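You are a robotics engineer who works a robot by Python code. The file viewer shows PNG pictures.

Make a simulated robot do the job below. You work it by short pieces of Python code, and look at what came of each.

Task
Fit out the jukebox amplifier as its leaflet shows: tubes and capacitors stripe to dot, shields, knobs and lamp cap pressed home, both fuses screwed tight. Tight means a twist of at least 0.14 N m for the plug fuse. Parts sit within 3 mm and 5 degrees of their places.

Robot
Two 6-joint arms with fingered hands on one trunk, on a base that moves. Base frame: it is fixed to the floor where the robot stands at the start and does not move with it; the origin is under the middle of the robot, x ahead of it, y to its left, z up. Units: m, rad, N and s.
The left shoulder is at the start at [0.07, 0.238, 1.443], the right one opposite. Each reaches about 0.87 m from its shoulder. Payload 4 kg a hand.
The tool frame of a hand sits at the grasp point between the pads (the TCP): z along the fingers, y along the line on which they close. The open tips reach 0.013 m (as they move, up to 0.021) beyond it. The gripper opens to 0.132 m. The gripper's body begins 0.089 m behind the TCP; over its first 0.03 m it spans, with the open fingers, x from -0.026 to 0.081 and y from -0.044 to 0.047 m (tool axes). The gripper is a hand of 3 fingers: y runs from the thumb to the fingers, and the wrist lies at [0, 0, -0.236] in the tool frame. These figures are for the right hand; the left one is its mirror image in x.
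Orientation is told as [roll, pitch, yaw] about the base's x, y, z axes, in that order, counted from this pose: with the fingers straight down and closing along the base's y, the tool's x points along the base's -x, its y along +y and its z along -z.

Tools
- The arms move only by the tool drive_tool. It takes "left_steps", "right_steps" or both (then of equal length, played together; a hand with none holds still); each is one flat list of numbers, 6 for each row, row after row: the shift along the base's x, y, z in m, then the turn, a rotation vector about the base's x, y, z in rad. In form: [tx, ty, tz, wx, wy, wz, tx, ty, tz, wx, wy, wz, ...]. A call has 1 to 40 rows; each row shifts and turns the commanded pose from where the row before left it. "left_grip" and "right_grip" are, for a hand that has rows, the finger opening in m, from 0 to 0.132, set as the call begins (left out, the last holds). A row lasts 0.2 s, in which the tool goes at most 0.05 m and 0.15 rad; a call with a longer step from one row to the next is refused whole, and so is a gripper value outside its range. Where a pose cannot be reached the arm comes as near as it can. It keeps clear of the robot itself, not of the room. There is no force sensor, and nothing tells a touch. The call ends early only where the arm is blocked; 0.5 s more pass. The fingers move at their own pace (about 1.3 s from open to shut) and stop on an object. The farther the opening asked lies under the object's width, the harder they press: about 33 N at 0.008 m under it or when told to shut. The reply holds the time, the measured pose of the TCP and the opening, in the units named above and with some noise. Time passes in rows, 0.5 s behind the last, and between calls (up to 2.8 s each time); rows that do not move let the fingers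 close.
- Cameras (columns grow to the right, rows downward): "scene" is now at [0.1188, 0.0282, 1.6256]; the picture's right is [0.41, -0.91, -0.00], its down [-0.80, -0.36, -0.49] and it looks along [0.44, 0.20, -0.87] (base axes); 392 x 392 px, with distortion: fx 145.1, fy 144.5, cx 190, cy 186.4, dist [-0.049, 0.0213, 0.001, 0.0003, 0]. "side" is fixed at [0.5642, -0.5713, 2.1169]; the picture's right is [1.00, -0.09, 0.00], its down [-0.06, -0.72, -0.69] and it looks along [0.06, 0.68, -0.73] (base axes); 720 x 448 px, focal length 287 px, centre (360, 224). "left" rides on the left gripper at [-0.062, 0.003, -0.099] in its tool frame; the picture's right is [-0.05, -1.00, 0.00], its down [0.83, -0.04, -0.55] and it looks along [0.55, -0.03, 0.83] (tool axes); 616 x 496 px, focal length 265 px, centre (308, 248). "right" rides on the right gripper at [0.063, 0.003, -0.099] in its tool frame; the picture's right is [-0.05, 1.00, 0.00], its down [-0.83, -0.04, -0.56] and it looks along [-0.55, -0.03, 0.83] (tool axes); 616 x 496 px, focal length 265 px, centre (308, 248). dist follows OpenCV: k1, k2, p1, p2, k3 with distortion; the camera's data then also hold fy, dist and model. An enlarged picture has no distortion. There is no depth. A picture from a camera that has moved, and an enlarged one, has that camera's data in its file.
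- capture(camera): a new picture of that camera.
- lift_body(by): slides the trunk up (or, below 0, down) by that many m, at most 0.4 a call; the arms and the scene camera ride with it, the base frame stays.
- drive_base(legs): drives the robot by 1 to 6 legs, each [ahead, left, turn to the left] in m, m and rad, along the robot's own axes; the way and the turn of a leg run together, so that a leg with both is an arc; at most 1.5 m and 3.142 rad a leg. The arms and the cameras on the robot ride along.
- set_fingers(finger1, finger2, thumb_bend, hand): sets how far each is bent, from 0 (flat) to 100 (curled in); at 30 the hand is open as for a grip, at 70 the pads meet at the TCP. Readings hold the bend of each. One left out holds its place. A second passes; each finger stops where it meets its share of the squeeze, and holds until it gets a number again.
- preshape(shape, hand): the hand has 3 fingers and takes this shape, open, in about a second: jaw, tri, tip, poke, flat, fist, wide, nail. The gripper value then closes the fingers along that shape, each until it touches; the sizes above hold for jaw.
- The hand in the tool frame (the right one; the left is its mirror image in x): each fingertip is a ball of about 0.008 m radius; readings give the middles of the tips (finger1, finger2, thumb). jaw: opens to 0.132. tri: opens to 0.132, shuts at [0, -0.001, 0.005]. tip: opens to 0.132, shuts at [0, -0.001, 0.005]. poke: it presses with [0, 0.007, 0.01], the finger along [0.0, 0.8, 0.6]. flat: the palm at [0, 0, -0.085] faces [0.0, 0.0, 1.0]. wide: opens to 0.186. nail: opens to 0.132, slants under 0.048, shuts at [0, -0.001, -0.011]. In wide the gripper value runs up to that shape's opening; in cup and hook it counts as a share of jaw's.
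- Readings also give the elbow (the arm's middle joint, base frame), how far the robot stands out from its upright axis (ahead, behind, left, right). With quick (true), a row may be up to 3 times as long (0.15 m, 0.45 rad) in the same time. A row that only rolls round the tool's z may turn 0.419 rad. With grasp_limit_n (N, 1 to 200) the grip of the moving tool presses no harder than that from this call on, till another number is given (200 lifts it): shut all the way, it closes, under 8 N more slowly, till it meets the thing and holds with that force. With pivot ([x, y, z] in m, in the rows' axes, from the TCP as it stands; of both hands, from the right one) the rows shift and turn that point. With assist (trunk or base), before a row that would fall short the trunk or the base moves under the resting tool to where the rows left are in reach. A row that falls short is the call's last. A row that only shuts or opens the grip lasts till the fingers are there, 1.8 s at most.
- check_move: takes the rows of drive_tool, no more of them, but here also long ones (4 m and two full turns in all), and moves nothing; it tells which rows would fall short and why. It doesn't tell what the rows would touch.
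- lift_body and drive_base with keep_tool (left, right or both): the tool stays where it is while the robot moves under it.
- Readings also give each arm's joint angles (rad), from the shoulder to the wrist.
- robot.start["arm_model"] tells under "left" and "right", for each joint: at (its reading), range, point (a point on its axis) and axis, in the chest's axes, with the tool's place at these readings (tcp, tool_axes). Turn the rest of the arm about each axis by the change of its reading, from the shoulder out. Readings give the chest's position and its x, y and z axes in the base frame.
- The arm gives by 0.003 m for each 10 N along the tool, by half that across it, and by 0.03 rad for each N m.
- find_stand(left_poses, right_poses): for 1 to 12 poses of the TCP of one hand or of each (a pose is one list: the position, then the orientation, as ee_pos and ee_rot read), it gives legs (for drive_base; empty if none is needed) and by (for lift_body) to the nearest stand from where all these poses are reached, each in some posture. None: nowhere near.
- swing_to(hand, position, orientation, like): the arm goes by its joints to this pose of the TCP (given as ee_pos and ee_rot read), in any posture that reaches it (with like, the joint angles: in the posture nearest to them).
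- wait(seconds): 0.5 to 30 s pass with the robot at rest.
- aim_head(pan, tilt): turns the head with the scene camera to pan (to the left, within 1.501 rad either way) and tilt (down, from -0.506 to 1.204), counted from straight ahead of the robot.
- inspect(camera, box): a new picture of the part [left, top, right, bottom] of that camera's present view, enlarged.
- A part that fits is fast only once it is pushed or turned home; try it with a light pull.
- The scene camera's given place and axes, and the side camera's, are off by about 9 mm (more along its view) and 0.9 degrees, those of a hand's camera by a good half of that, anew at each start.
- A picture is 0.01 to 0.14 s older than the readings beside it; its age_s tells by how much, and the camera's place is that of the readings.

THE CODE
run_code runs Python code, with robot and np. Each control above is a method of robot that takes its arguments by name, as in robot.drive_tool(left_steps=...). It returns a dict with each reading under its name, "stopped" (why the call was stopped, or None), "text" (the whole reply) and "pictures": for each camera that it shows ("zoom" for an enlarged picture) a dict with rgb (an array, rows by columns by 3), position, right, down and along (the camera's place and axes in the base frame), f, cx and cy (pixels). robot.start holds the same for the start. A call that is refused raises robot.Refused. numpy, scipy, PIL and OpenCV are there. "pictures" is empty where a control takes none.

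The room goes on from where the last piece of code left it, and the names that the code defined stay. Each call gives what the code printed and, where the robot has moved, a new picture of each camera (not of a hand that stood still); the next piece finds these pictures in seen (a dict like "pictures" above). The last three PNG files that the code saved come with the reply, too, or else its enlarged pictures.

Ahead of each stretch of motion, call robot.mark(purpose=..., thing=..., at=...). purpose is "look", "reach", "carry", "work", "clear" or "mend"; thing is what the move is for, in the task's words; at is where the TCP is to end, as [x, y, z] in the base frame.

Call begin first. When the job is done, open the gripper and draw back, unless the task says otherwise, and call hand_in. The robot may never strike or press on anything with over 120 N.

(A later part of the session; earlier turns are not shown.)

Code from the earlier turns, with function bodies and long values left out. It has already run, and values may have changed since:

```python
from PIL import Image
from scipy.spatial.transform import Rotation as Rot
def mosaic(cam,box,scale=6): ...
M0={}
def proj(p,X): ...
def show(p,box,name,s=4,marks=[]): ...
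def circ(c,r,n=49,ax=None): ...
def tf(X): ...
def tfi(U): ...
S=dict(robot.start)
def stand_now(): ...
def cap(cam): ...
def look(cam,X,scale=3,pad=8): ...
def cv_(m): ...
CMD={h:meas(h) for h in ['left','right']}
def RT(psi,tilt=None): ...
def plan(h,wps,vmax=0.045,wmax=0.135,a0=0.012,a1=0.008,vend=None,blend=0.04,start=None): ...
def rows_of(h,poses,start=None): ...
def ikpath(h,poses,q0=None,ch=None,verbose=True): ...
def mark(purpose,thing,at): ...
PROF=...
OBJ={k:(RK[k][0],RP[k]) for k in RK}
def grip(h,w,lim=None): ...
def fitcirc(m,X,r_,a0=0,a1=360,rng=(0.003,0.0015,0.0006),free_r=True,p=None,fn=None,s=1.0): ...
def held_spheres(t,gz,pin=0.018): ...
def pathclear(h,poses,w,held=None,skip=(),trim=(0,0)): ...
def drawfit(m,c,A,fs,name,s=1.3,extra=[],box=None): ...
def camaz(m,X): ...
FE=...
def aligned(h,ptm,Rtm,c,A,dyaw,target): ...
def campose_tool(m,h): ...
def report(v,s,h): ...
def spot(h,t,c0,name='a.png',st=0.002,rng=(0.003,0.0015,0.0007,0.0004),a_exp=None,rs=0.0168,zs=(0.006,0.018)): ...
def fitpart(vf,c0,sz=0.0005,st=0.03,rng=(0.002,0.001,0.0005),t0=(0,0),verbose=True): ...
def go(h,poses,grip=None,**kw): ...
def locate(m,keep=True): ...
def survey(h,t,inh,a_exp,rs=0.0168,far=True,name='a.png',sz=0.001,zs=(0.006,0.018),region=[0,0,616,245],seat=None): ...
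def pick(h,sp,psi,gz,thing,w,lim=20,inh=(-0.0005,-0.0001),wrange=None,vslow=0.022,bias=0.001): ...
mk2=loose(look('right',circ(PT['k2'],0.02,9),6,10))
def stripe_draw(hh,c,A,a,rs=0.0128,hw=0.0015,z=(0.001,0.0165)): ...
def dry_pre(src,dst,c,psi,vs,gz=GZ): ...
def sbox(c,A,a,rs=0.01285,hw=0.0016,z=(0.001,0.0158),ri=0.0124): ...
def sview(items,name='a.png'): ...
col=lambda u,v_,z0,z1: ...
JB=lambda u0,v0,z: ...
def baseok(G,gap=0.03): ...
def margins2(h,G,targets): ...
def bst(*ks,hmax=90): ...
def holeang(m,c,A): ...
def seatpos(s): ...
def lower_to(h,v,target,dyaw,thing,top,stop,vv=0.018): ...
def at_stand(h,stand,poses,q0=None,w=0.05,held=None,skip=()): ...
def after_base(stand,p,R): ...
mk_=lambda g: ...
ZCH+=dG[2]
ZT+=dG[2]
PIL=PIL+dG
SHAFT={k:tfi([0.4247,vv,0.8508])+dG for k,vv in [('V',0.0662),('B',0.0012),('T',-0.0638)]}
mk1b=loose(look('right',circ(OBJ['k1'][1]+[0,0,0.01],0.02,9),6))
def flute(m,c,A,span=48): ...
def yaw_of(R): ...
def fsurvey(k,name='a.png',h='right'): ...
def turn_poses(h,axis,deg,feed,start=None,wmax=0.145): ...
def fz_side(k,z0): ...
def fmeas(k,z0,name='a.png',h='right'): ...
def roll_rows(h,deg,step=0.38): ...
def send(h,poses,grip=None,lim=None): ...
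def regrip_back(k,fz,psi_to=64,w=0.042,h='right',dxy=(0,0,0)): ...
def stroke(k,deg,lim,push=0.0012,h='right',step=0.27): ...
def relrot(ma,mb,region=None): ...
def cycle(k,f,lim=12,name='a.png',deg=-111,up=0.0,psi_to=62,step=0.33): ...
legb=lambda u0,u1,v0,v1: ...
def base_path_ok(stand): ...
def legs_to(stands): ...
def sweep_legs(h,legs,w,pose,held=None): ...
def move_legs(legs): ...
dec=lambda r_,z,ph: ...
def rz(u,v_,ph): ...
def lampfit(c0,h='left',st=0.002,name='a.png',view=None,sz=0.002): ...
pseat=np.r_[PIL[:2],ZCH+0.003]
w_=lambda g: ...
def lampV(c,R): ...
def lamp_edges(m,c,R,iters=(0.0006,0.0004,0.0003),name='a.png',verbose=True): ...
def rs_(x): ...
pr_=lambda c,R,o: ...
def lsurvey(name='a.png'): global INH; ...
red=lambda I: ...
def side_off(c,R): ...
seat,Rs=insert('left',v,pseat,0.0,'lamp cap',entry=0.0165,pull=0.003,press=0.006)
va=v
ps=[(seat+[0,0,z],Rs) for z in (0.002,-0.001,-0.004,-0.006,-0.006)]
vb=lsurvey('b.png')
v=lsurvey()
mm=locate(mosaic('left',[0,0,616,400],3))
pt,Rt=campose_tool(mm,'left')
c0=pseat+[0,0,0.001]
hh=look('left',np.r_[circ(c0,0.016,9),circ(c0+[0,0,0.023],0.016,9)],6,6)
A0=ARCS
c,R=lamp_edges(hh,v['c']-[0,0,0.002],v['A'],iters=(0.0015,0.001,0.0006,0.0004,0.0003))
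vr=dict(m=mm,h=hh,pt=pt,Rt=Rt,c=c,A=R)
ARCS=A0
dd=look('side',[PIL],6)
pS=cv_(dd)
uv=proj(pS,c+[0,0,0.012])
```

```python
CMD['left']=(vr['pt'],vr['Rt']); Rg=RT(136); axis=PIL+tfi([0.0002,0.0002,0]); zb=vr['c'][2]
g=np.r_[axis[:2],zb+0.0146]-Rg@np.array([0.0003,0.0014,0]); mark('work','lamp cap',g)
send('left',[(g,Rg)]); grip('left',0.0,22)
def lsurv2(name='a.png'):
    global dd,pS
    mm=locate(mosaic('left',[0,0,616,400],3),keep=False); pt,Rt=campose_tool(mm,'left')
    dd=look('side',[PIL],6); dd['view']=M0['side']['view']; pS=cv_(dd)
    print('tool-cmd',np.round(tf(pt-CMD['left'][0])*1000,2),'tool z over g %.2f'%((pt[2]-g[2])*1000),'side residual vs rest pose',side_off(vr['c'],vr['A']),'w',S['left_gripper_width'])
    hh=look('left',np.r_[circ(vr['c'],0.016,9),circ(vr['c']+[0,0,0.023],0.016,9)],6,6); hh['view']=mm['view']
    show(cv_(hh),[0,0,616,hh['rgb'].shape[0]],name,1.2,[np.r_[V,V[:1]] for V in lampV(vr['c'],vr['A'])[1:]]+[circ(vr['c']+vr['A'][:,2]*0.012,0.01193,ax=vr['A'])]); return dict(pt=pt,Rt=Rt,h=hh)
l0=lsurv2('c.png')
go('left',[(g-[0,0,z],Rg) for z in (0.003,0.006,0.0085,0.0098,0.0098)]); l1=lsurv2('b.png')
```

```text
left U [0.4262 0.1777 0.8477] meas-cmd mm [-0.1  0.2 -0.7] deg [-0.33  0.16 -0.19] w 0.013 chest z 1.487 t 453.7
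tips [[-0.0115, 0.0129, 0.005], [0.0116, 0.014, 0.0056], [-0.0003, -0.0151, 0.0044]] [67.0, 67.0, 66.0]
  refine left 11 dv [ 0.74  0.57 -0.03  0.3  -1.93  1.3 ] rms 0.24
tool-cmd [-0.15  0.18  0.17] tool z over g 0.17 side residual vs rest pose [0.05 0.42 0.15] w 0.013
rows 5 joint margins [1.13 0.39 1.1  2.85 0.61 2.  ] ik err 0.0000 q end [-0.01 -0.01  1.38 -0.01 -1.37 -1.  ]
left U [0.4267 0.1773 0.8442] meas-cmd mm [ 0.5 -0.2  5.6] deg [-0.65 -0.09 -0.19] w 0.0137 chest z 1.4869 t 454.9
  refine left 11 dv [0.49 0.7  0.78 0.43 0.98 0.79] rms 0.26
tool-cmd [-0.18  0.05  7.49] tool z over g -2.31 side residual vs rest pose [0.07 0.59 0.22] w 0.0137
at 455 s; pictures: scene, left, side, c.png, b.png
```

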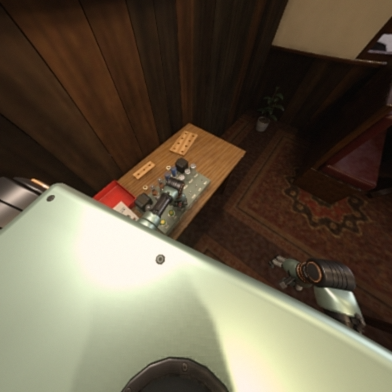

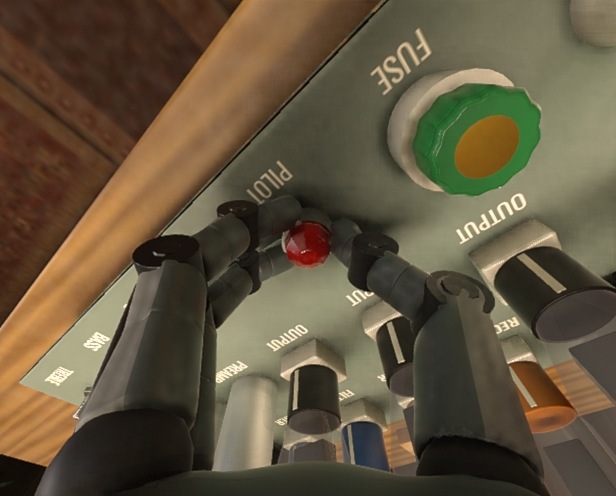

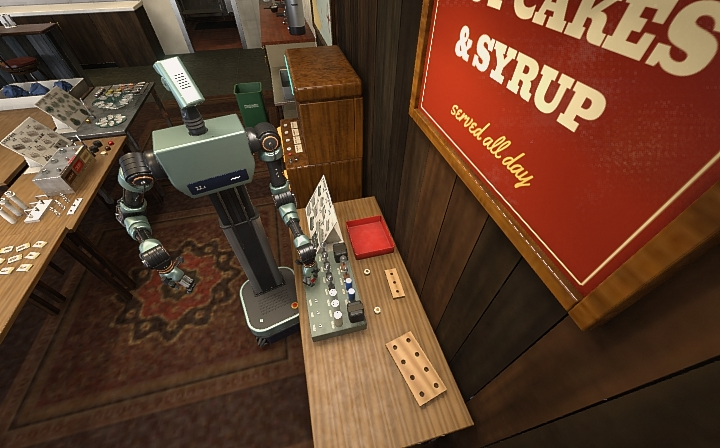

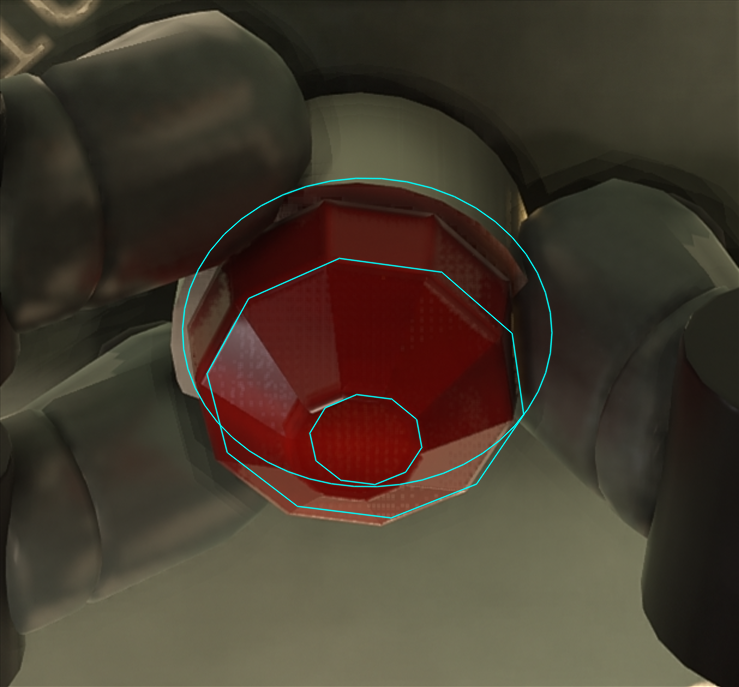

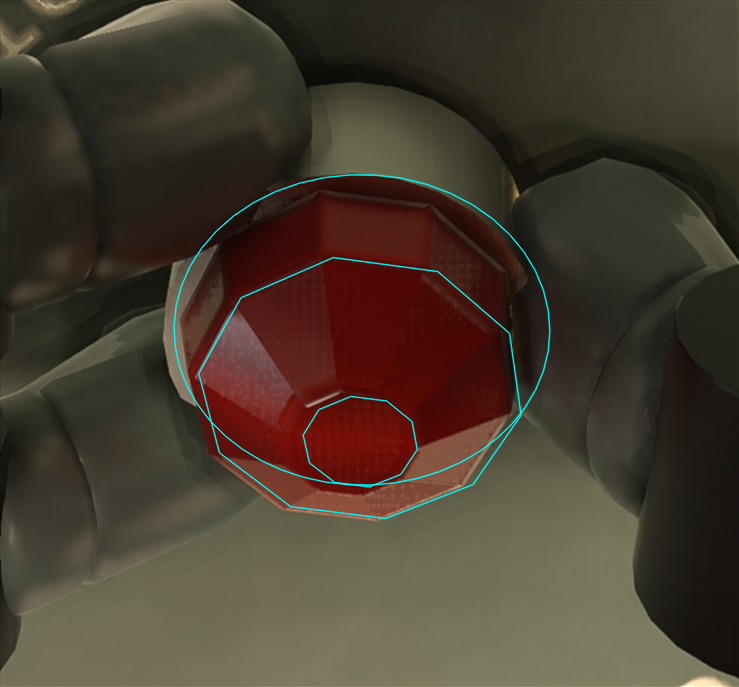

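```python
go('left',[(g+[0,0,z],Rg) for z in (-0.006,-0.003,-0.001,0.0001)]); l2=lsurv2('a.png')
```

```text
rows 4 joint margins [1.14 0.39 1.1  2.85 0.6  2.  ] ik err 0.0000 q end [-0.01 -0.01  1.42 -0.01 -1.41 -1.  ]
left U [0.4264 0.1778 0.847 ] meas-cmd mm [ 0.2  0.4 -1.5] deg [-0.28  0.04 -0.13] w 0.0135 chest z 1.4879 t 456.1
  refine left 11 dv [ 0.02  1.03 -0.35  0.11 -1.43  0.2 ] rms 0.24
tool-cmd [ 0.01  0.48 -0.57] tool z over g -0.47 side residual vs rest pose [0.1  0.03 0.23] w 0.0135
at 456 s; pictures: scene, side, a.png
```

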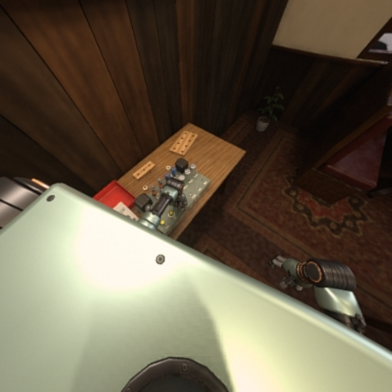

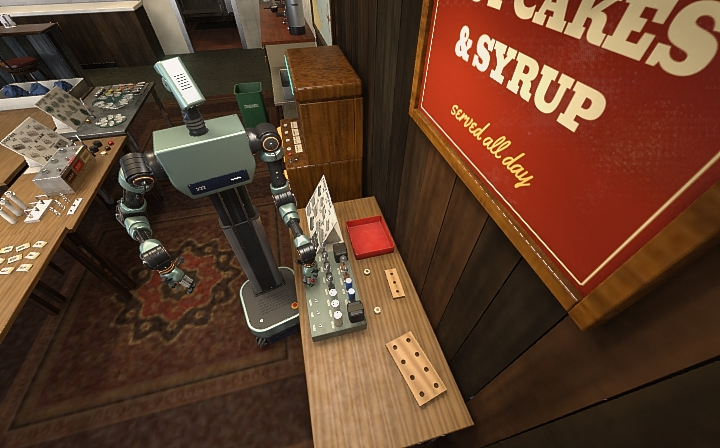

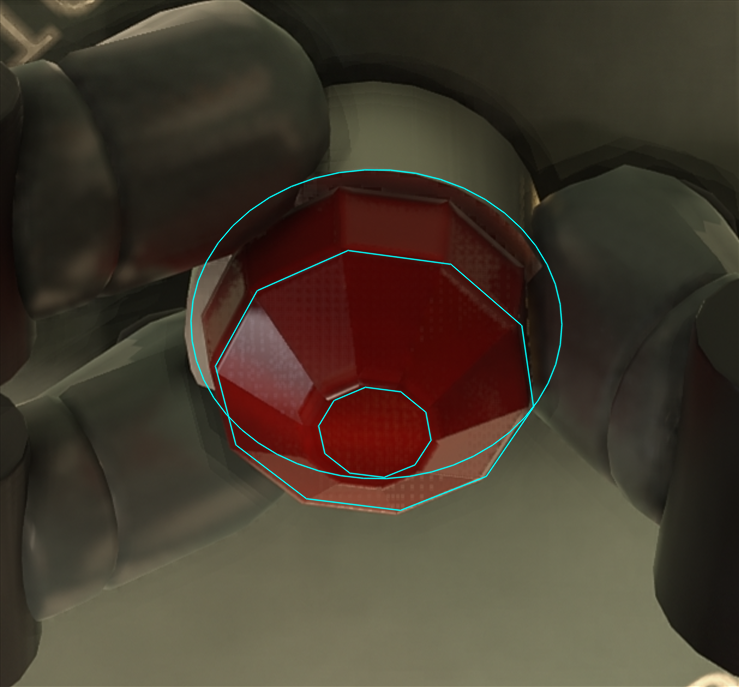

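```python
go('left',[(g+[0,0,0.0008],Rg)]); l3=lsurv2('a.png'); print('tool moved',tf(l3['pt']-l2['pt'])*1000)
```

```text
rows 1 joint margins [1.13 0.38 1.09 2.84 0.6  2.  ] ik err 0.0000 q end [-0.02 -0.02  1.42 -0.02 -1.4  -1.  ]
left U [0.4264 0.1778 0.8473] meas-cmd mm [ 0.2  0.4 -1.9] deg [-0.28  0.04 -0.13] w 0.0134 chest z 1.4879 t 456.4
  refine left 11 dv [ 0.05  0.99 -0.27  0.43 -1.46  0.11] rms 0.22
tool-cmd [ 0.03  0.5  -1.07] tool z over g -0.27 side residual vs rest pose [0.12 0.01 0.23] w 0.0134
tool moved [0.0154 0.0165 0.205 ]
at 456 s; pictures: scene, side, a.png
```

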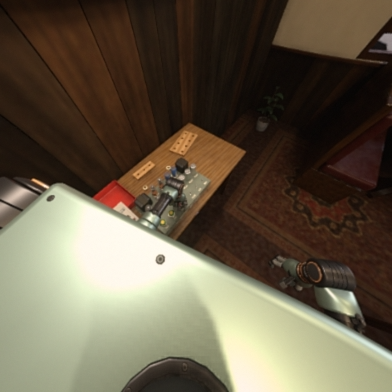

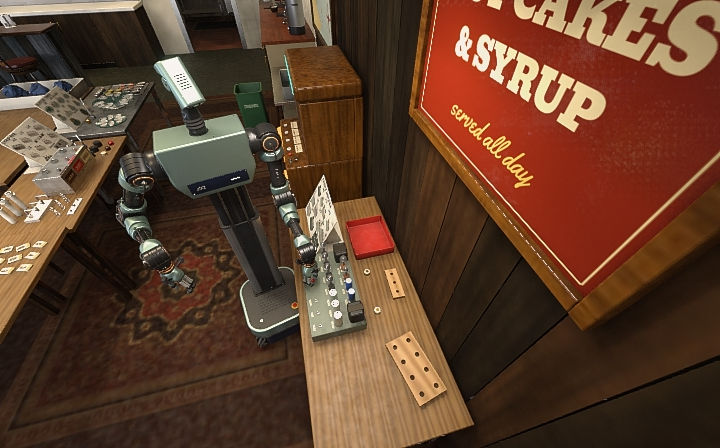

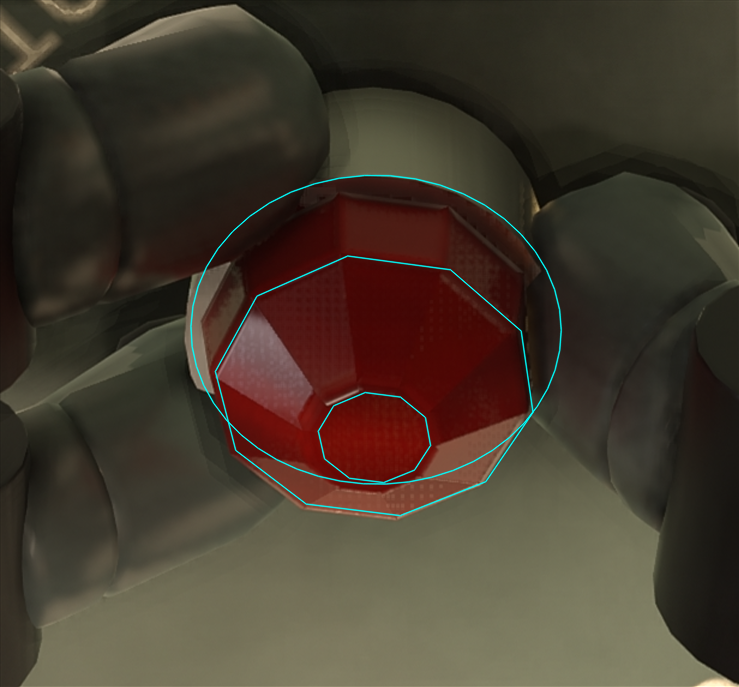

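```python
OBJ['cap']=('lamp',np.r_[PIL[:2],ZCH+0.004])
# knob geometry from the stored close views
for m_,X0 in [(mk2,OBJ['k2'][1]),(mk1b,OBJ['k1'][1])]:
    az=camaz(m_,X0)
    for hk in (0.022,0.023,0.024):
        cc,rr,e=fitcirc(m_,X0+[0,0,hk],0.0088,rng=(0.004,0.002,0.0008,0.0004)); cb,rb,eb=fitcirc(m_,np.r_[cc[:2],ZT],0.0148,az-70,az+70,rng=(0.0015,0.0008,0.0004))
        print(hk,np.round(tf(cc),4),'disc r %.5f'%rr,'| foot off',np.round(tf(cb-cc)[:2]*1000,2),'r %.5f e %.2f'%(rb,eb))
KH=0.023; cc,rr,e=fitcirc(mk2,OBJ['k2'][1]+[0,0,KH],0.0088,rng=(0.004,0.002,0.0008,0.0004)); c=np.r_[cc[:2],ZT]
a=show(cv_(mk2),[0,0,616,490],None,1.3,[circ(c,0.015),circ(c+[0,0,0.013],0.015),circ(c+[0,0,0.0215],0.015),circ(c+[0,0,KH],0.0088)])
cc,rr,e=fitcirc(mk1b,OBJ['k1'][1]+[0,0,KH],0.0088,rng=(0.004,0.002,0.0008,0.0004)); c=np.r_[cc[:2],ZT]; uv=proj(cv_(mk1b),c+[0,0,0.012])
b=show(cv_(mk1b),[uv[0]-123,uv[1]-123,uv[0]+123,uv[1]+122],None,2.6,[circ(c,0.015),circ(c+[0,0,0.013],0.015),circ(c+[0,0,0.0215],0.015),circ(c+[0,0,KH],0.0088)])
Hh=min(a.shape[0],b.shape[0]); Image.fromarray(np.hstack([a[:Hh],b[:Hh]])).save('a.png')
cK=OBJ['k1'][1]; p0,Rc=CMD['left']
ps=plan('left',[(p0+[0,0,0.045],Rc,0.025),(tfi([0.385,0.27,0.905]),None),(tfi([0.39,0.41,0.885]),None),(cK+[0,0,0.075],RT(172)),(cK+[0,0,0.055],RT(172))],blend=[0.02,0.06,0.05,0.015])
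pathclear('left',ps,0.046,skip=['cap']); ikpath('left',ps); print(robot.check_move(left_steps=rows_of('left',ps+[(cK+[0,0,0.019],RT(172))]))['text'])
```

```text
0.022 [0.7224 0.2052 0.7815] disc r 0.00896 | foot off [-0.08  0.41] r 0.01628 e 0.48
0.023 [0.7228 0.2044 0.7825] disc r 0.00891 | foot off [ 0.06 -0.14] r 0.01602 e 0.08
0.024 [0.7232 0.2036 0.7835] disc r 0.00886 | foot off [-0.34  0.63] r 0.01602 e 0.08
0.022 [0.3999 0.5009 0.7815] disc r 0.00887 | foot off [-0.91 -0.24] r 0.01561 e 0.20
0.023 [0.3994 0.5009 0.7825] disc r 0.00884 | foot off [-0.44 -0.14] r 0.01563 e 0.19
0.024 [0.399  0.5008 0.7835] disc r 0.00882 | foot off [ 0.03 -0.03] r 0.01565 e 0.19
  clearance hand 0.0150 chassis row 0 of 14
  clearance arm 0.0394 O3 row 0 of 14
rows 14 joint margins [0.24 0.32 0.47 2.74 0.45 2.  ] ik err 0.0000 q end [-0.88  0.15  1.81  0.12 -0.93 -0.33]
every row is in reach
left fingertips at the last pose, as now bent (base frame): [[0.297, 0.546, 0.773], [0.321, 0.545, 0.772], [0.309, 0.574, 0.773]]
at 456 s; pictures: scene, side, a.png
```

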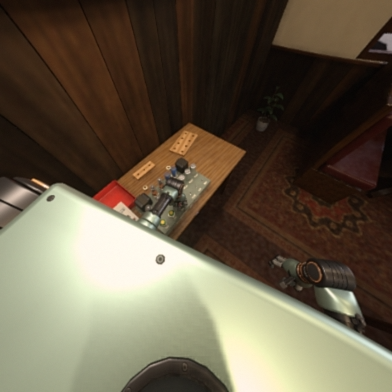

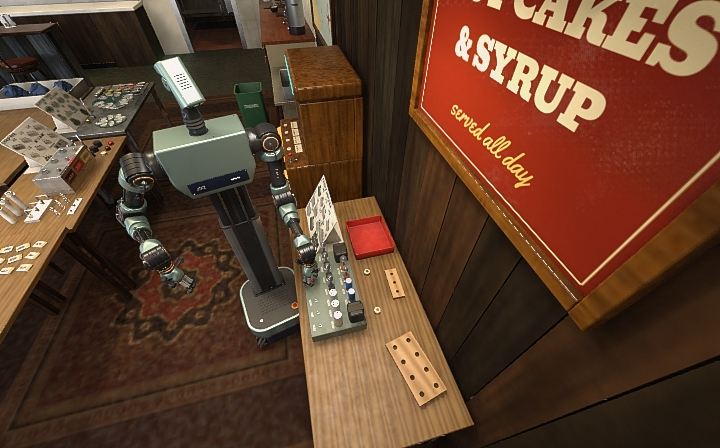

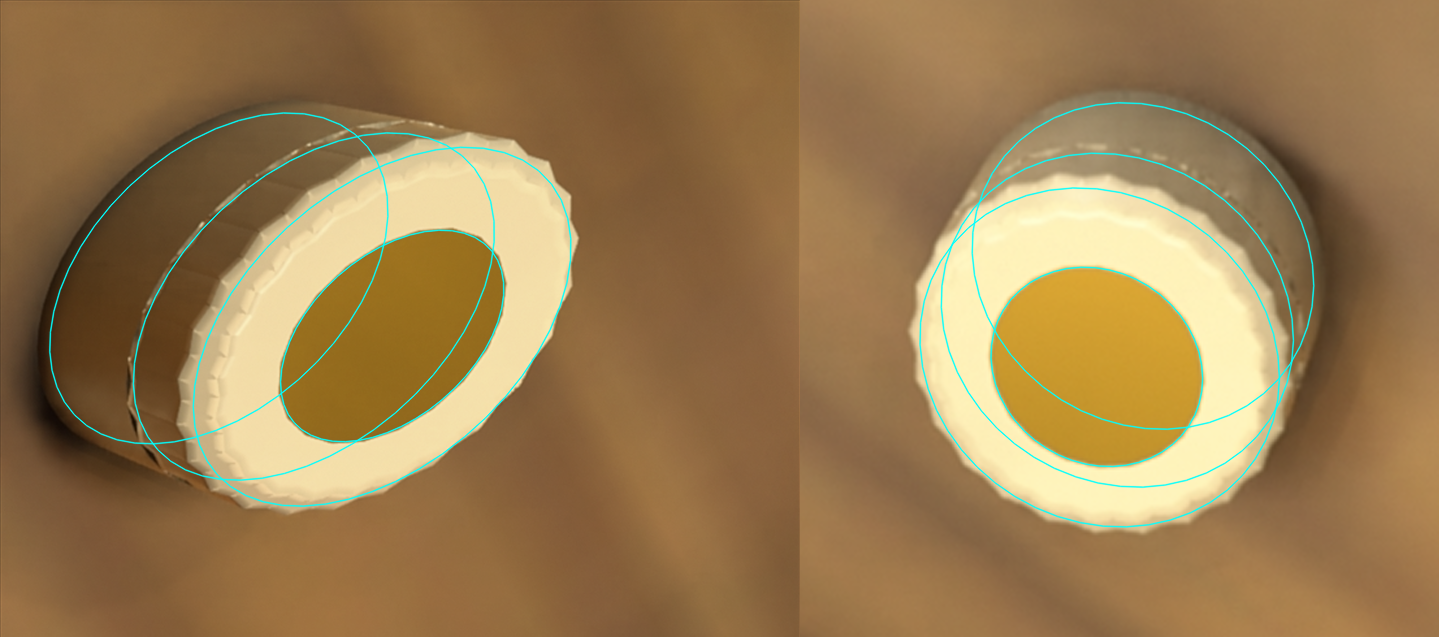

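```python
PROF['knob']=[(0.016,0),(0.016,KH)]; GK=0.019
FE['knob']={'hand':[('full',0.0089,KH,0),('near',0.0159,0,65)],'far':[('full',0.0089,KH,0)]}
kseat={k:np.r_[SHAFT[k][:2],ZCH+0.004] for k in 'VBT'}
_=at_stand('left',stand_now(),[(kseat['V']+[0,0,GK+z],RT(172)) for z in (0.06,0.03,0,-0.008)],w=0.04,skip=['chassis'])
mark('clear','lamp cap',p0+[0,0,0.045]); grip('left',0.036)
cK=tfi([0.399,0.5008,ZT]); OBJ['k1']=('knob',cK)
mark('reach','knob',cK+[0,0,GK]); go('left',ps,grip=0.046)
sp=spot('left','knob',cK,rng=(0.004,0.002,0.001,0.0005))
c,A=fitpart([(sp['h'],FE['knob']['hand'],1)],sp['c'],sz=0.003,st=0.002,rng=(0.0008,0.0004)); print('free z',tf(c-sp['c'])*1000)
c_,A_=fitpart([(sp['h'],FE['knob']['hand'],1)],sp['c'],sz=0.003,st=0.05,rng=(0.0008,0.0004)); print('free lean',np.degrees(tf(A_[:,2])[:2]),tf(c_-sp['c'])*1000)
```

```text
left (np.float64(0.10933419012694338), np.float64(0.5106373809948558), np.float64(-76.6433578098194), 1.4879) margins [1.45 0.33 0.86 2.79 0.48 2.65] err 0.0000 q1 -0.07..-0.06 q6 -0.35..-0.33 arm 0.041 O4 hand 0.035 O4
left U [0.4256 0.1768 0.8478] meas-cmd mm [-0.6 -0.6 -1.4] deg [-0.37  0.12 -0.13] w 0.037 chest z 1.4868 t 457.8
tips [[-0.0123, 0.0249, 0.0044], [0.0124, 0.0259, 0.0047], [-0.0006, -0.028, 0.0046]] [60.0, 59.0, 58.0]
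rows 14 joint margins [0.24 0.33 0.47 2.74 0.44 2.  ] ik err 0.0000 q end [-0.88  0.16  1.82  0.12 -0.93 -0.32]
left U [0.3977 0.4988 0.8151] meas-cmd mm [-0.8 -1.7  0.6] deg [-0.28  0.1  -0.08] w 0.0468 chest z 1.4866 t 461.5
  fit mm:  le/full -0.08~0.02; le/near -0.02~0.02;
part - expected [ 0.36 -0.29 -0.03] lean [ 0. -0.] tool-cmd [-0.83 -1.23  0.22]
  fit mm:  le/full -0.04~0.03; le/near 0.01~0.02;
free z [ 0.1905 -0.0154 -0.5312]
  fit mm:  le/full -0.02~0.02; le/near -0.01~0.01;
free lean [ 0.3528 -0.0123] [ 0.2348 -0.0147 -0.8478]
at 462 s; pictures: scene, left, side, a.png
```

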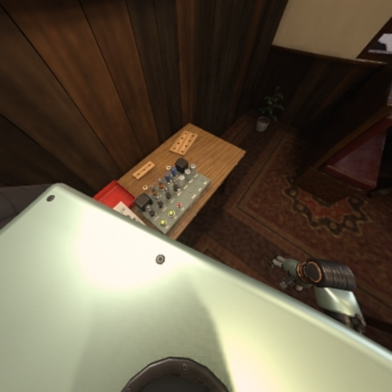

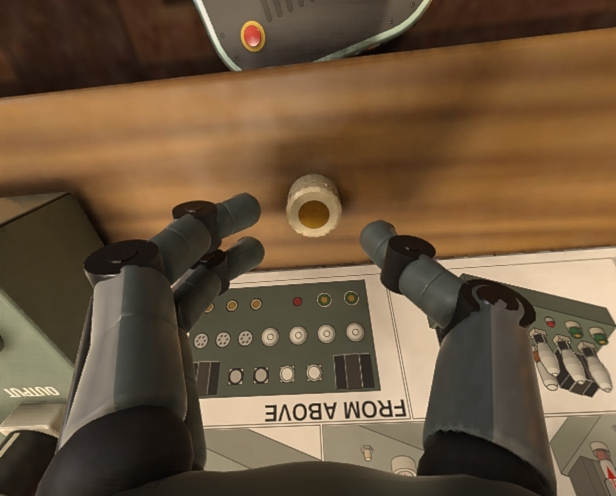

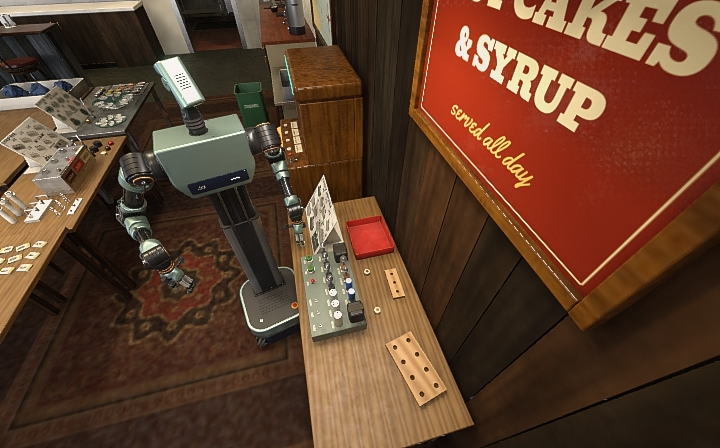

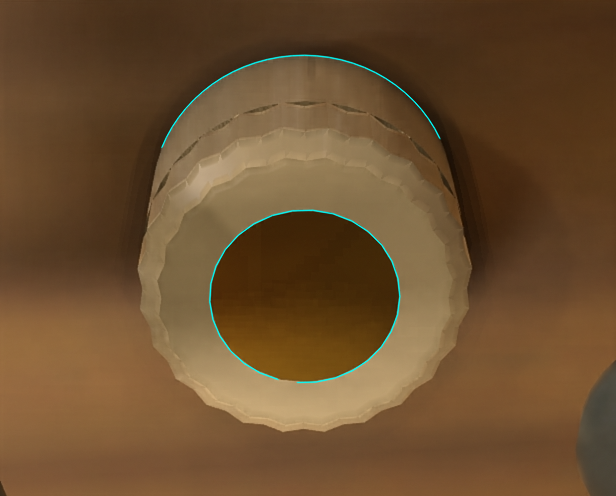

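```python
Image.fromarray(sp['h']['rgb']).save('a.png')
dd=look('side',[SHAFT['B']],6); Image.fromarray(dd['rgb']).save('b.png')
Image.fromarray(cap('scene')['rgb']).resize((784,784)).save('c.png')
R=RT(172); g=sp['c']+[0,0,GK]
hovV=np.r_[SHAFT['V'][:2],SHAFT['V'][2]+0.005+GK]
ps=plan('left',[(g+[0,0,0.03],R,0.02),(tfi([0.388,0.47,0.905]),R),(tfi([0.388,0.14,0.905]),R),(hovV+[0,0,0.02],R),(hovV,R,0.012)],blend=[0.015,0.06,0.06,0.012],start=(g,R))
print(len(ps)); print(np.round([tf(p) for p,_ in ps],4))
pathclear('left',ps,0.032,held=held_spheres('knob',GK,0),skip=('k1',),trim=(3,3))
print(ikpath('left',ps)[:2])
```

```text
18
[[0.3994 0.5005 0.7874]
 [0.3991 0.4998 0.8054]
 [0.3971 0.4944 0.8278]
 [0.3933 0.4842 0.8599]
 [0.3893 0.46   0.8937]
 [0.388  0.4192 0.905 ]
 [0.388  0.3761 0.905 ]
 [0.388  0.3331 0.905 ]
 [0.388  0.2901 0.905 ]
 [0.388  0.247  0.905 ]
 [0.388  0.204  0.905 ]
 [0.3891 0.1616 0.9047]
 [0.397  0.1261 0.9024]
 [0.4085 0.0994 0.8991]
 [0.4183 0.0801 0.8963]
 [0.4242 0.0684 0.891 ]
 [0.4253 0.0662 0.8802]
 [0.4253 0.0662 0.8743]]
  clearance hand 0.0144 table row 0 of 18
  clearance held 0.0216 f2 row 9 of 18
  clearance arm 0.0567 O4 row 17 of 18
rows 18 joint margins [0.22 0.27 0.37 2.73 0.43 2.6 ] ik err 0.0000 q end [ 0.34 -0.07  1.05 -0.06 -1.39 -0.34]
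(array([0.2197, 0.2655, 0.3693, 2.7255, 0.4272, 2.6001]), np.float64(9.278800863227653e-06))
at 462 s; pictures: a.png, b.png, c.png
```

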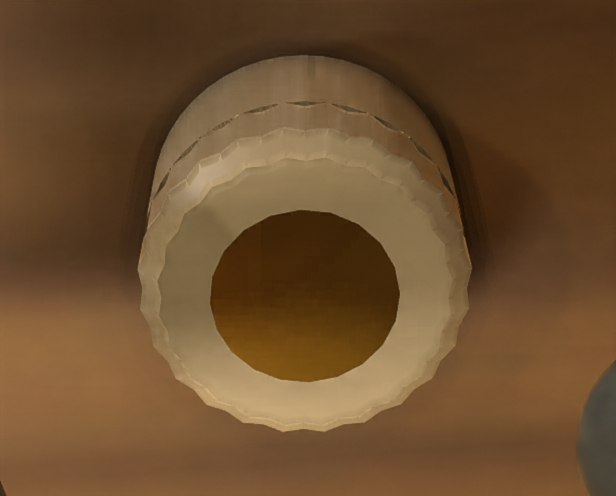

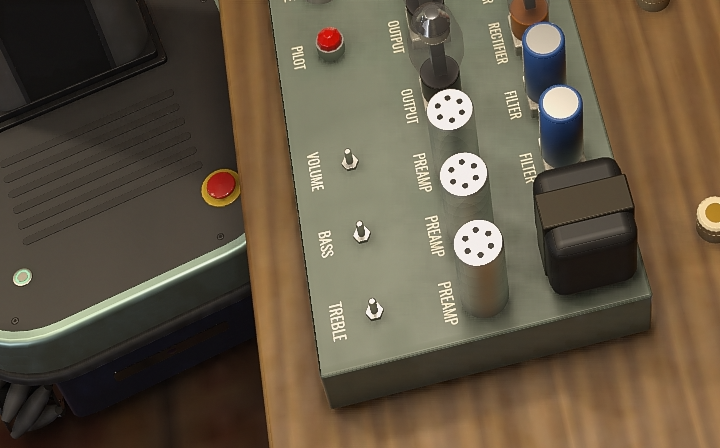

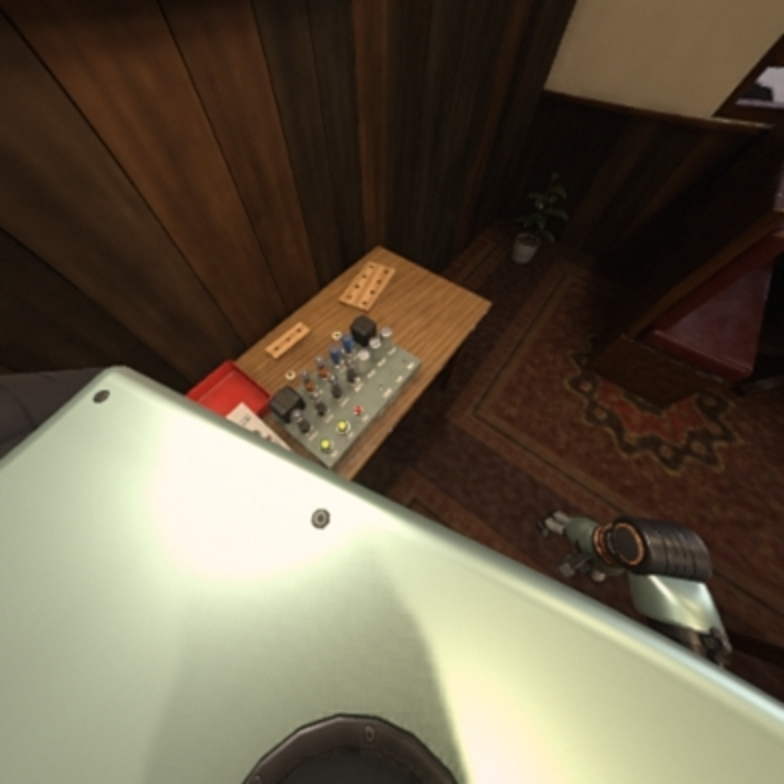

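```python
OBJ.pop('k1')
g=pick('left',sp,172,GK,'knob',0.046,lim=22,wrange=(0.02,0.034),inh=(0,0.001))
R=RT(172)
hovV=np.r_[SHAFT['V'][:2],SHAFT['V'][2]+0.006+GK]-R@np.array([0,0.001,0])
ps=plan('left',[(g+[0,0,0.03],R,0.02),(tfi([0.388,0.47,0.905]),R),(tfi([0.388,0.14,0.905]),R),(hovV+[0,0,0.02],R),(hovV,R,0.012)],blend=[0.015,0.06,0.06,0.012])
mark('carry','knob',hovV); go('left',ps)
v=survey('left','knob',GK,None,far='d',region=[0,0,616,400]); report(v,kseat['V'],'left'); print(S['left_gripper_width'])
```

```text
rows 4 joint margins [0.28 0.54 0.73 2.74 1.09 2.64] ik err 0.0000 q end [-0.8   0.13  1.66  0.12 -0.85 -0.36]
left U [0.4004 0.5021 0.7773] meas-cmd mm [-0.1  0.6 -1.1] deg [-0.28  0.1  -0.08] w 0.0468 chest z 1.4867 t 462.6
left U [0.4003 0.5015 0.778 ] meas-cmd mm [-0.2 -0.  -0.4] deg [-0.28  0.1  -0.08] w 0.0253 chest z 1.4866 t 464.1
tips [[-0.0122, 0.0202, 0.0045], [0.0122, 0.0191, 0.0051], [0.0005, -0.0198, 0.0027]] [63.0, 64.0, 63.0]
rows 18 joint margins [0.22 0.27 0.37 2.73 0.43 2.6 ] ik err 0.0000 q end [ 0.33 -0.07  1.06 -0.06 -1.4  -0.34]
left U [0.4274 0.0674 0.8751] meas-cmd mm [ 2.   0.2 -0.2] deg [-0.17  0.02 -0.2 ] w 0.0237 chest z 1.4869 t 469.0
  refine left 15 dv [-0.59 -0.55 -0.22  2.5   0.09  1.84] rms 0.18
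  refine scene 8 dv [ 0.35 -0.   -0.07  0.1   0.62 -0.54] rms 0.34
  fit mm:  le/full -0.03~0.07; le/near -0.02~0.16; si/full 0.23~0.48;
base-socket [ 0.31 -0.12 22.56] lean [ 1.82 -2.04] tool-cmd [ 1.46  0.05 -0.43] in hand [-1.11  1.31 19.11]
0.0237
at 469 s; pictures: scene, left, side, a.png
```

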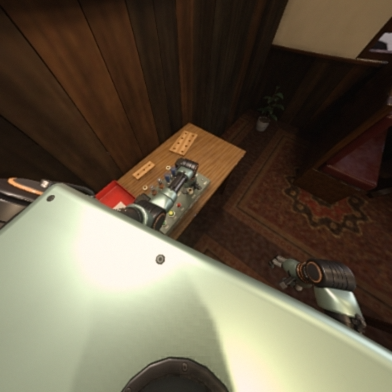

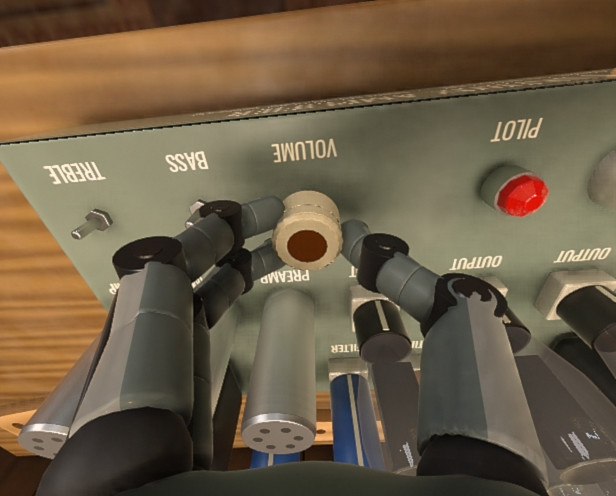

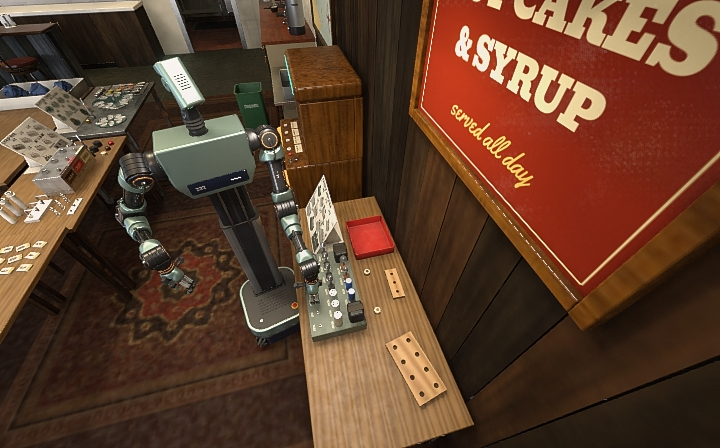

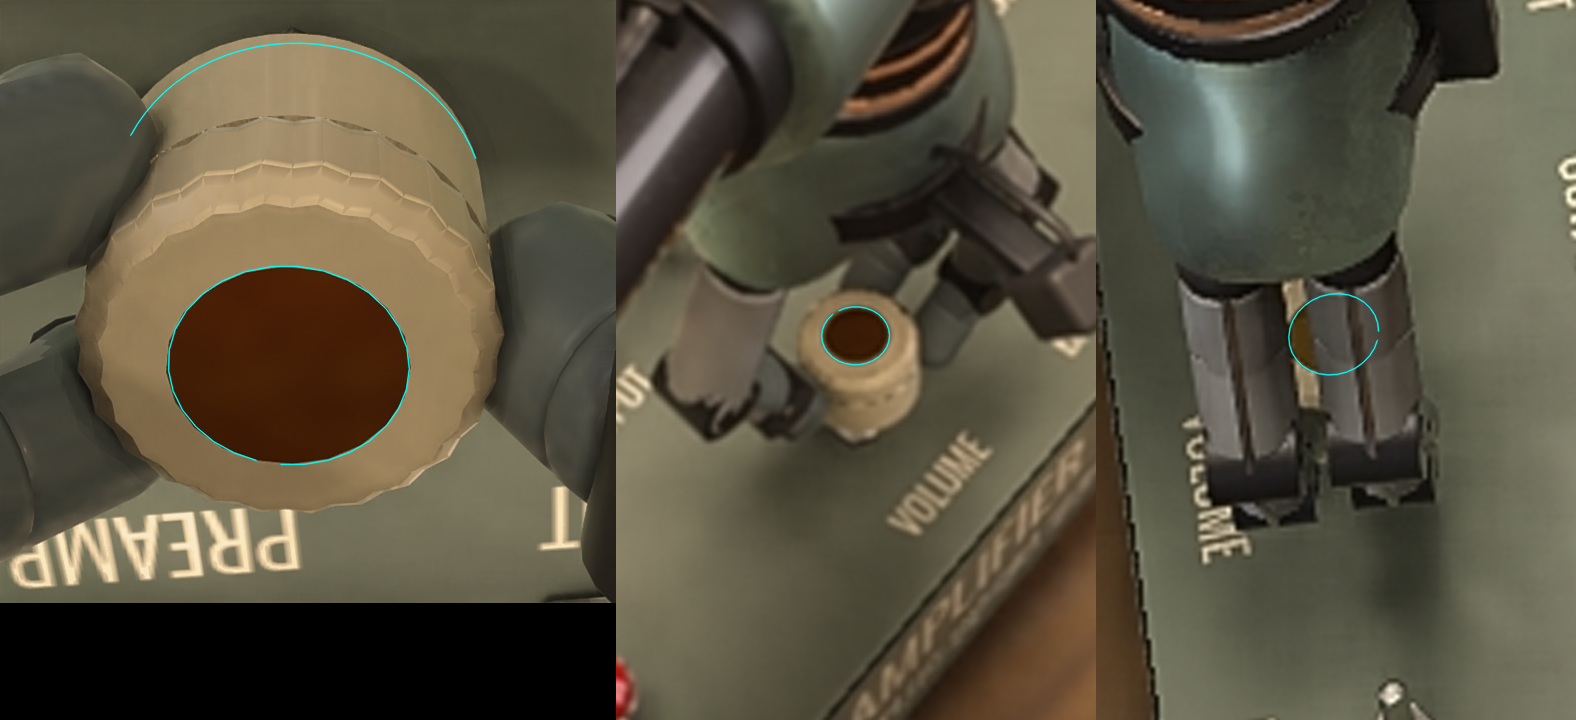

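```python
Image.fromarray(v['h']['rgb']).resize((v['h']['rgb'].shape[1]*2,v['h']['rgb'].shape[0]*2),Image.LANCZOS).save('a.png')
```

```text
at 469 s; pictures: a.png
```

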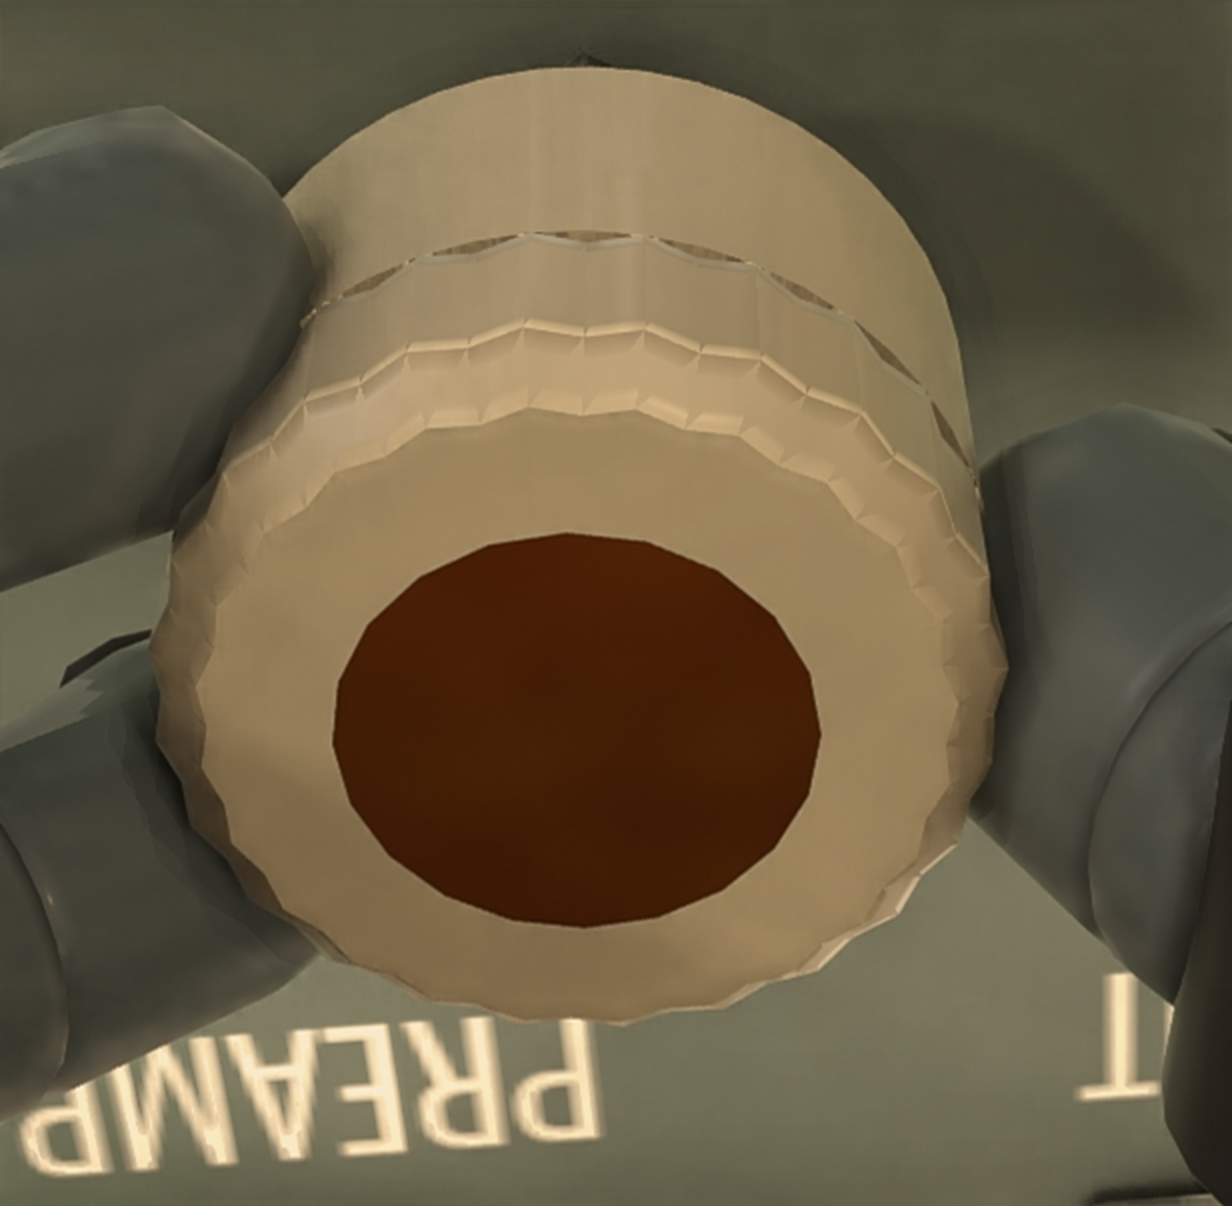

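```python
FE['knob']={'hand':[('full',0.0089,0.023,0),('near',0.0159,0,42,'dark')],'far':[('full',0.0089,0.023,0)]}
hh=v['h']; ss=v['s']
for nm,vf,sz in [('hand only sz.3',[(hh,FE['knob']['hand'],1)],0.0003),('hand only sz2',[(hh,FE['knob']['hand'],1)],0.002),('hand+scene',[(hh,FE['knob']['hand'],1),(ss,FE['knob']['far']+[('near',0.0159,0,42,'dark')],2)],0.002)]:
    c0=v['pt']+v['Rt']@np.array([0,0.001,GK-0.001])
    c,A=fitpart(vf,c0,sz=sz,st=0.05,rng=(0.003,0.002,0.001,0.0005))
    print(nm,'base-socket',np.round(tf(c-kseat['V'])*1000,2),'lean',np.round(np.degrees(tf(A[:,2])[:2]),2),'in hand',np.round(v['Rt'].T@(c-v['pt'])*1000,2))
ims=[drawfit(hh,c,A,FE['knob']['hand'],None,1.0)]
uv=proj(cv_(ss),c+[0,0,0.01]); ims.append(drawfit(ss,c,A,FE['knob']['far']+[('near',0.0159,0,42,'dark')],None,6,box=[uv[0]-50,uv[1]-50,uv[0]+50,uv[1]+50],extra=[circ(kseat['V'],0.007,20)]))
Hh=max(i.shape[0] for i in ims); Image.fromarray(np.hstack([np.pad(i,((0,Hh-i.shape[0]),(0,0),(0,0))) for i in ims])).save('a.png')
print('tool lean',np.round(np.degrees(tf(-v['Rt'][:,2])[:2]),2))
# the same features on the knob while it stood on the table
c_,A_=fitpart([(sp['h'],[('full',0.0089,0.023,0),('near',0.0159,0,42)],1)],sp['c'],sz=0.002,st=0.05,rng=(0.001,0.0005)); print(np.round(tf(c_-sp['c'])*1000,2),np.round(np.degrees(tf(A_[:,2])[:2]),2))
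```

```text
  fit mm:  le/full -0.04~0.02; le/near 0.00~0.01;
hand only sz.3 base-socket [-1.16 -0.47 23.65] lean [ 3.79 -1.06] in hand [-2.51  1.87 18.02]
  fit mm:  le/full -0.03~0.02; le/near 0.00~0.01;
hand only sz2 base-socket [-1.14 -0.48 23.59] lean [ 3.83 -1.06] in hand [-2.49  1.87 18.09]
  fit mm:  le/full -0.01~0.03; le/near 0.00~0.01; sc/full -0.37~0.14; sc/near 0.48~0.44;
hand+scene base-socket [-1.1  -0.45 23.46] lean [ 3.94 -1.15] in hand [-2.46  1.84 18.22]
tool lean [0.04 0.05]
  fit mm:  le/full -0.03~0.03; le/near -0.00~0.01;
[ 0.2  -0.01 -0.74] [ 0.32 -0.03]
at 469 s; pictures: a.png
```

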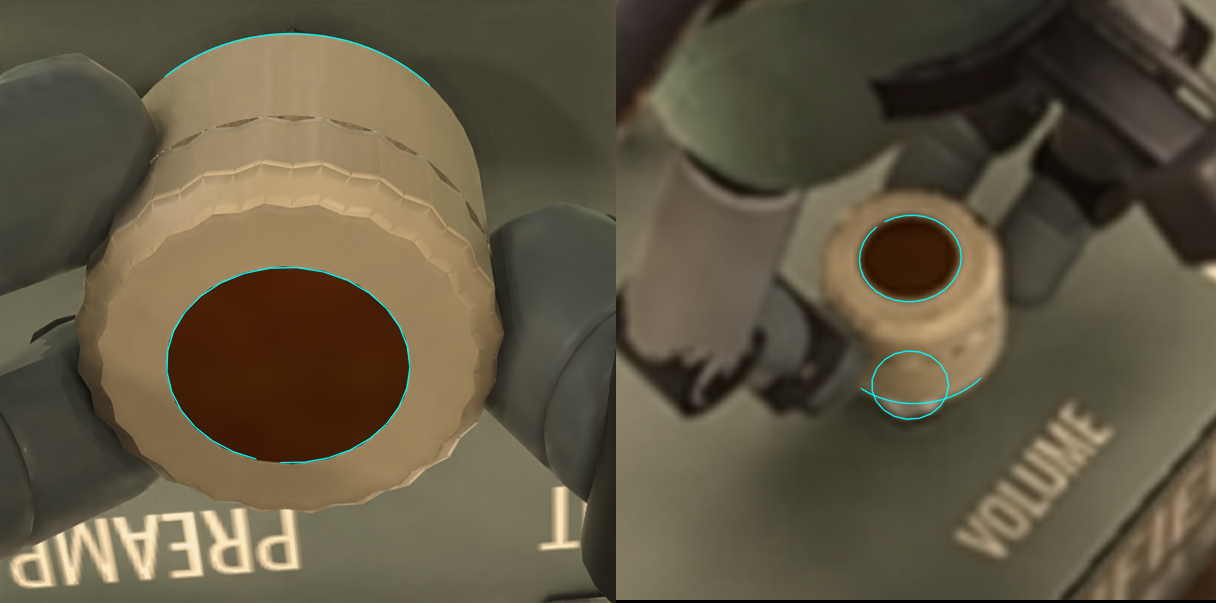

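```python
def ksurvey(h,inh=(0,0.001,0.018),name='a.png',usescene=True,sz=0.002,seat=None):
    mm=locate(mosaic(h,[0,0,616,400],3)); pt,Rt=campose_tool(mm,h)
    c0=pt+Rt@np.array(inh) if seat is None else seat
    hh=look(h,np.r_[circ(c0,0.017,9),circ(c0+[0,0,0.023],0.018,9)],6,8); hh['view']=mm['view']
    vf=[(hh,FE['knob']['hand'],1)]; out=dict(m=mm,h=hh,pt=pt,Rt=Rt)
    c,A=fitpart(vf,c0,sz=sz,st=0.06,rng=(0.003,0.002,0.001,0.0005))
    print('hand only: in hand',np.round(Rt.T@(c-pt)*1000,2),'lean',np.round(np.degrees(tf(A[:,2])[:2]),2))
    ss=locate(look('scene',[c0],6),keep=False); dd=look('side',[c0],6); dd['view']=M0['side']['view']; out.update(s=ss,d=dd)
    for k in 'sd':
        try:
            X,r_,e_=fitcirc(out[k],c+A[:,2]*0.023,0.0089,rng=(0.002,0.0012)); print(' ',k,'disc - hand fit',np.round(tf(X-c-A[:,2]*0.023)*1000,2),'r %.2f res %.2f'%(r_*1000,e_))
        except Exception as ex: print(k,ex)
    # bias found on the knob while it stood on the table
    out.update(c_raw=c,A_raw=A)
    ray=c+A[:,2]*0.01-cv_(hh)['position']; ray/=abs(ray[2])
    out['c']=c-ray*0.0004; lb=Rt@np.array([1,0,0.])*(1 if h=='left' else -1)
    n=A[:,2]-lb*np.radians(0.3); n/=np.linalg.norm(n); out['A']=Rot.from_rotvec(np.cross(A[:,2],n)).as_matrix()@A
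    ims=[drawfit(hh,c,A,FE['knob']['hand'],None,min(1.0,720/hh['rgb'].shape[0]))]
    for k in 'sd':
        uv=proj(cv_(out[k]),c+[0,0,0.008]); ims.append(drawfit(out[k],c,A,FE['knob']['far']+[('near',0.0159,0,60)],None,5,box=[uv[0]-50,uv[1]-60,uv[0]+50,uv[1]+60]))
    Hh=max(i.shape[0] for i in ims); Image.fromarray(np.hstack([np.pad(i,((0,Hh-i.shape[0]),(0,0),(0,0))) for i in ims])).save(name)
    return out
v=ksurvey('left',inh=(-0.002,0.0018,0.018)); report(v,kseat['V'],'left')
tipdz=SHAFT['V'][2]-kseat['V'][2]
seat,Rk=aligned('left',v['pt'],v['Rt'],v['c'],v['A'],0,kseat['V'])
ps=plan('left',[(seat+[0,0,tipdz+0.002],Rk,0.004)],start=(v['pt'],v['Rt']))
print(len(ps),np.round([tf(p) for p,_ in ps],4))
pathclear('left',ps+[(seat-[0,0,0.003],Rk)],0.024)
CMD['left']=(v['pt'],v['Rt']); mark('carry','knob',seat); go('left',ps)
v=ksurvey('left',inh=(-0.002,0.0018,0.018)); report(v,kseat['V'],'left')
```

```text
refine left 15 dv [-0.58 -0.55 -0.22  2.49  0.07  1.84] rms 0.18
  fit mm:  le/full -0.03~0.02; le/near 0.00~0.01;
hand only: in hand [-2.48  1.86 18.12] lean [ 3.87 -1.07]
  refine scene 8 dv [ 0.35  0.   -0.07  0.1   0.61 -0.55] rms 0.34
  s disc - hand fit [ 0.24  0.1  -0.  ] r 8.38 res 0.11
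  d disc - hand fit [ 1.24  0.16 -0.  ] r 9.43 res 0.24
base-socket [-1.35 -0.45 23.95] lean [ 3.57 -1.03] tool-cmd [ 1.46  0.05 -0.43] in hand [-2.7   1.87 17.72]
3 [[0.427  0.0675 0.8733]
 [0.4271 0.0679 0.8711]
 [0.4271 0.068  0.8701]]
  clearance hand 0.0045 chassis row 3 of 4
  clearance arm 0.0470 O4 row 3 of 4
rows 3 joint margins [1.45 0.32 1.04 2.72 0.62 2.66] ik err 0.0000 q end [ 0.3  -0.08  1.09 -0.14 -1.36 -0.32]
left U [0.4254 0.0693 0.8687] meas-cmd mm [-1.7  1.3 -1.4] deg [ 0.04 -0.08 -0.11] w 0.0237 chest z 1.4868 t 469.9
  refine left 13 dv [ 0.46 -0.77 -1.08  0.8   1.59 -0.07] rms 0.13
  fit mm:  le/full -0.01~0.03; le/near -0.00~0.01;
hand only: in hand [-2.48  1.88 18.15] lean [ 0.33 -0.13]
  refine scene 6 dv [ 0.25  0.    0.06  0.    0.76 -0.35] rms 0.21
  s disc - hand fit [ 0.05  0.12 -0.  ] r 8.50 res 0.04
  d disc - hand fit [ 0.54  1.34 -0.  ] r 9.41 res 0.37
base-socket [-0.97  0.9  18.94] lean [ 0.03 -0.09] tool-cmd [-0.97  0.87 -0.15] in hand [-2.71  1.89 17.73]
at 470 s; pictures: scene, left, side, a.png
```

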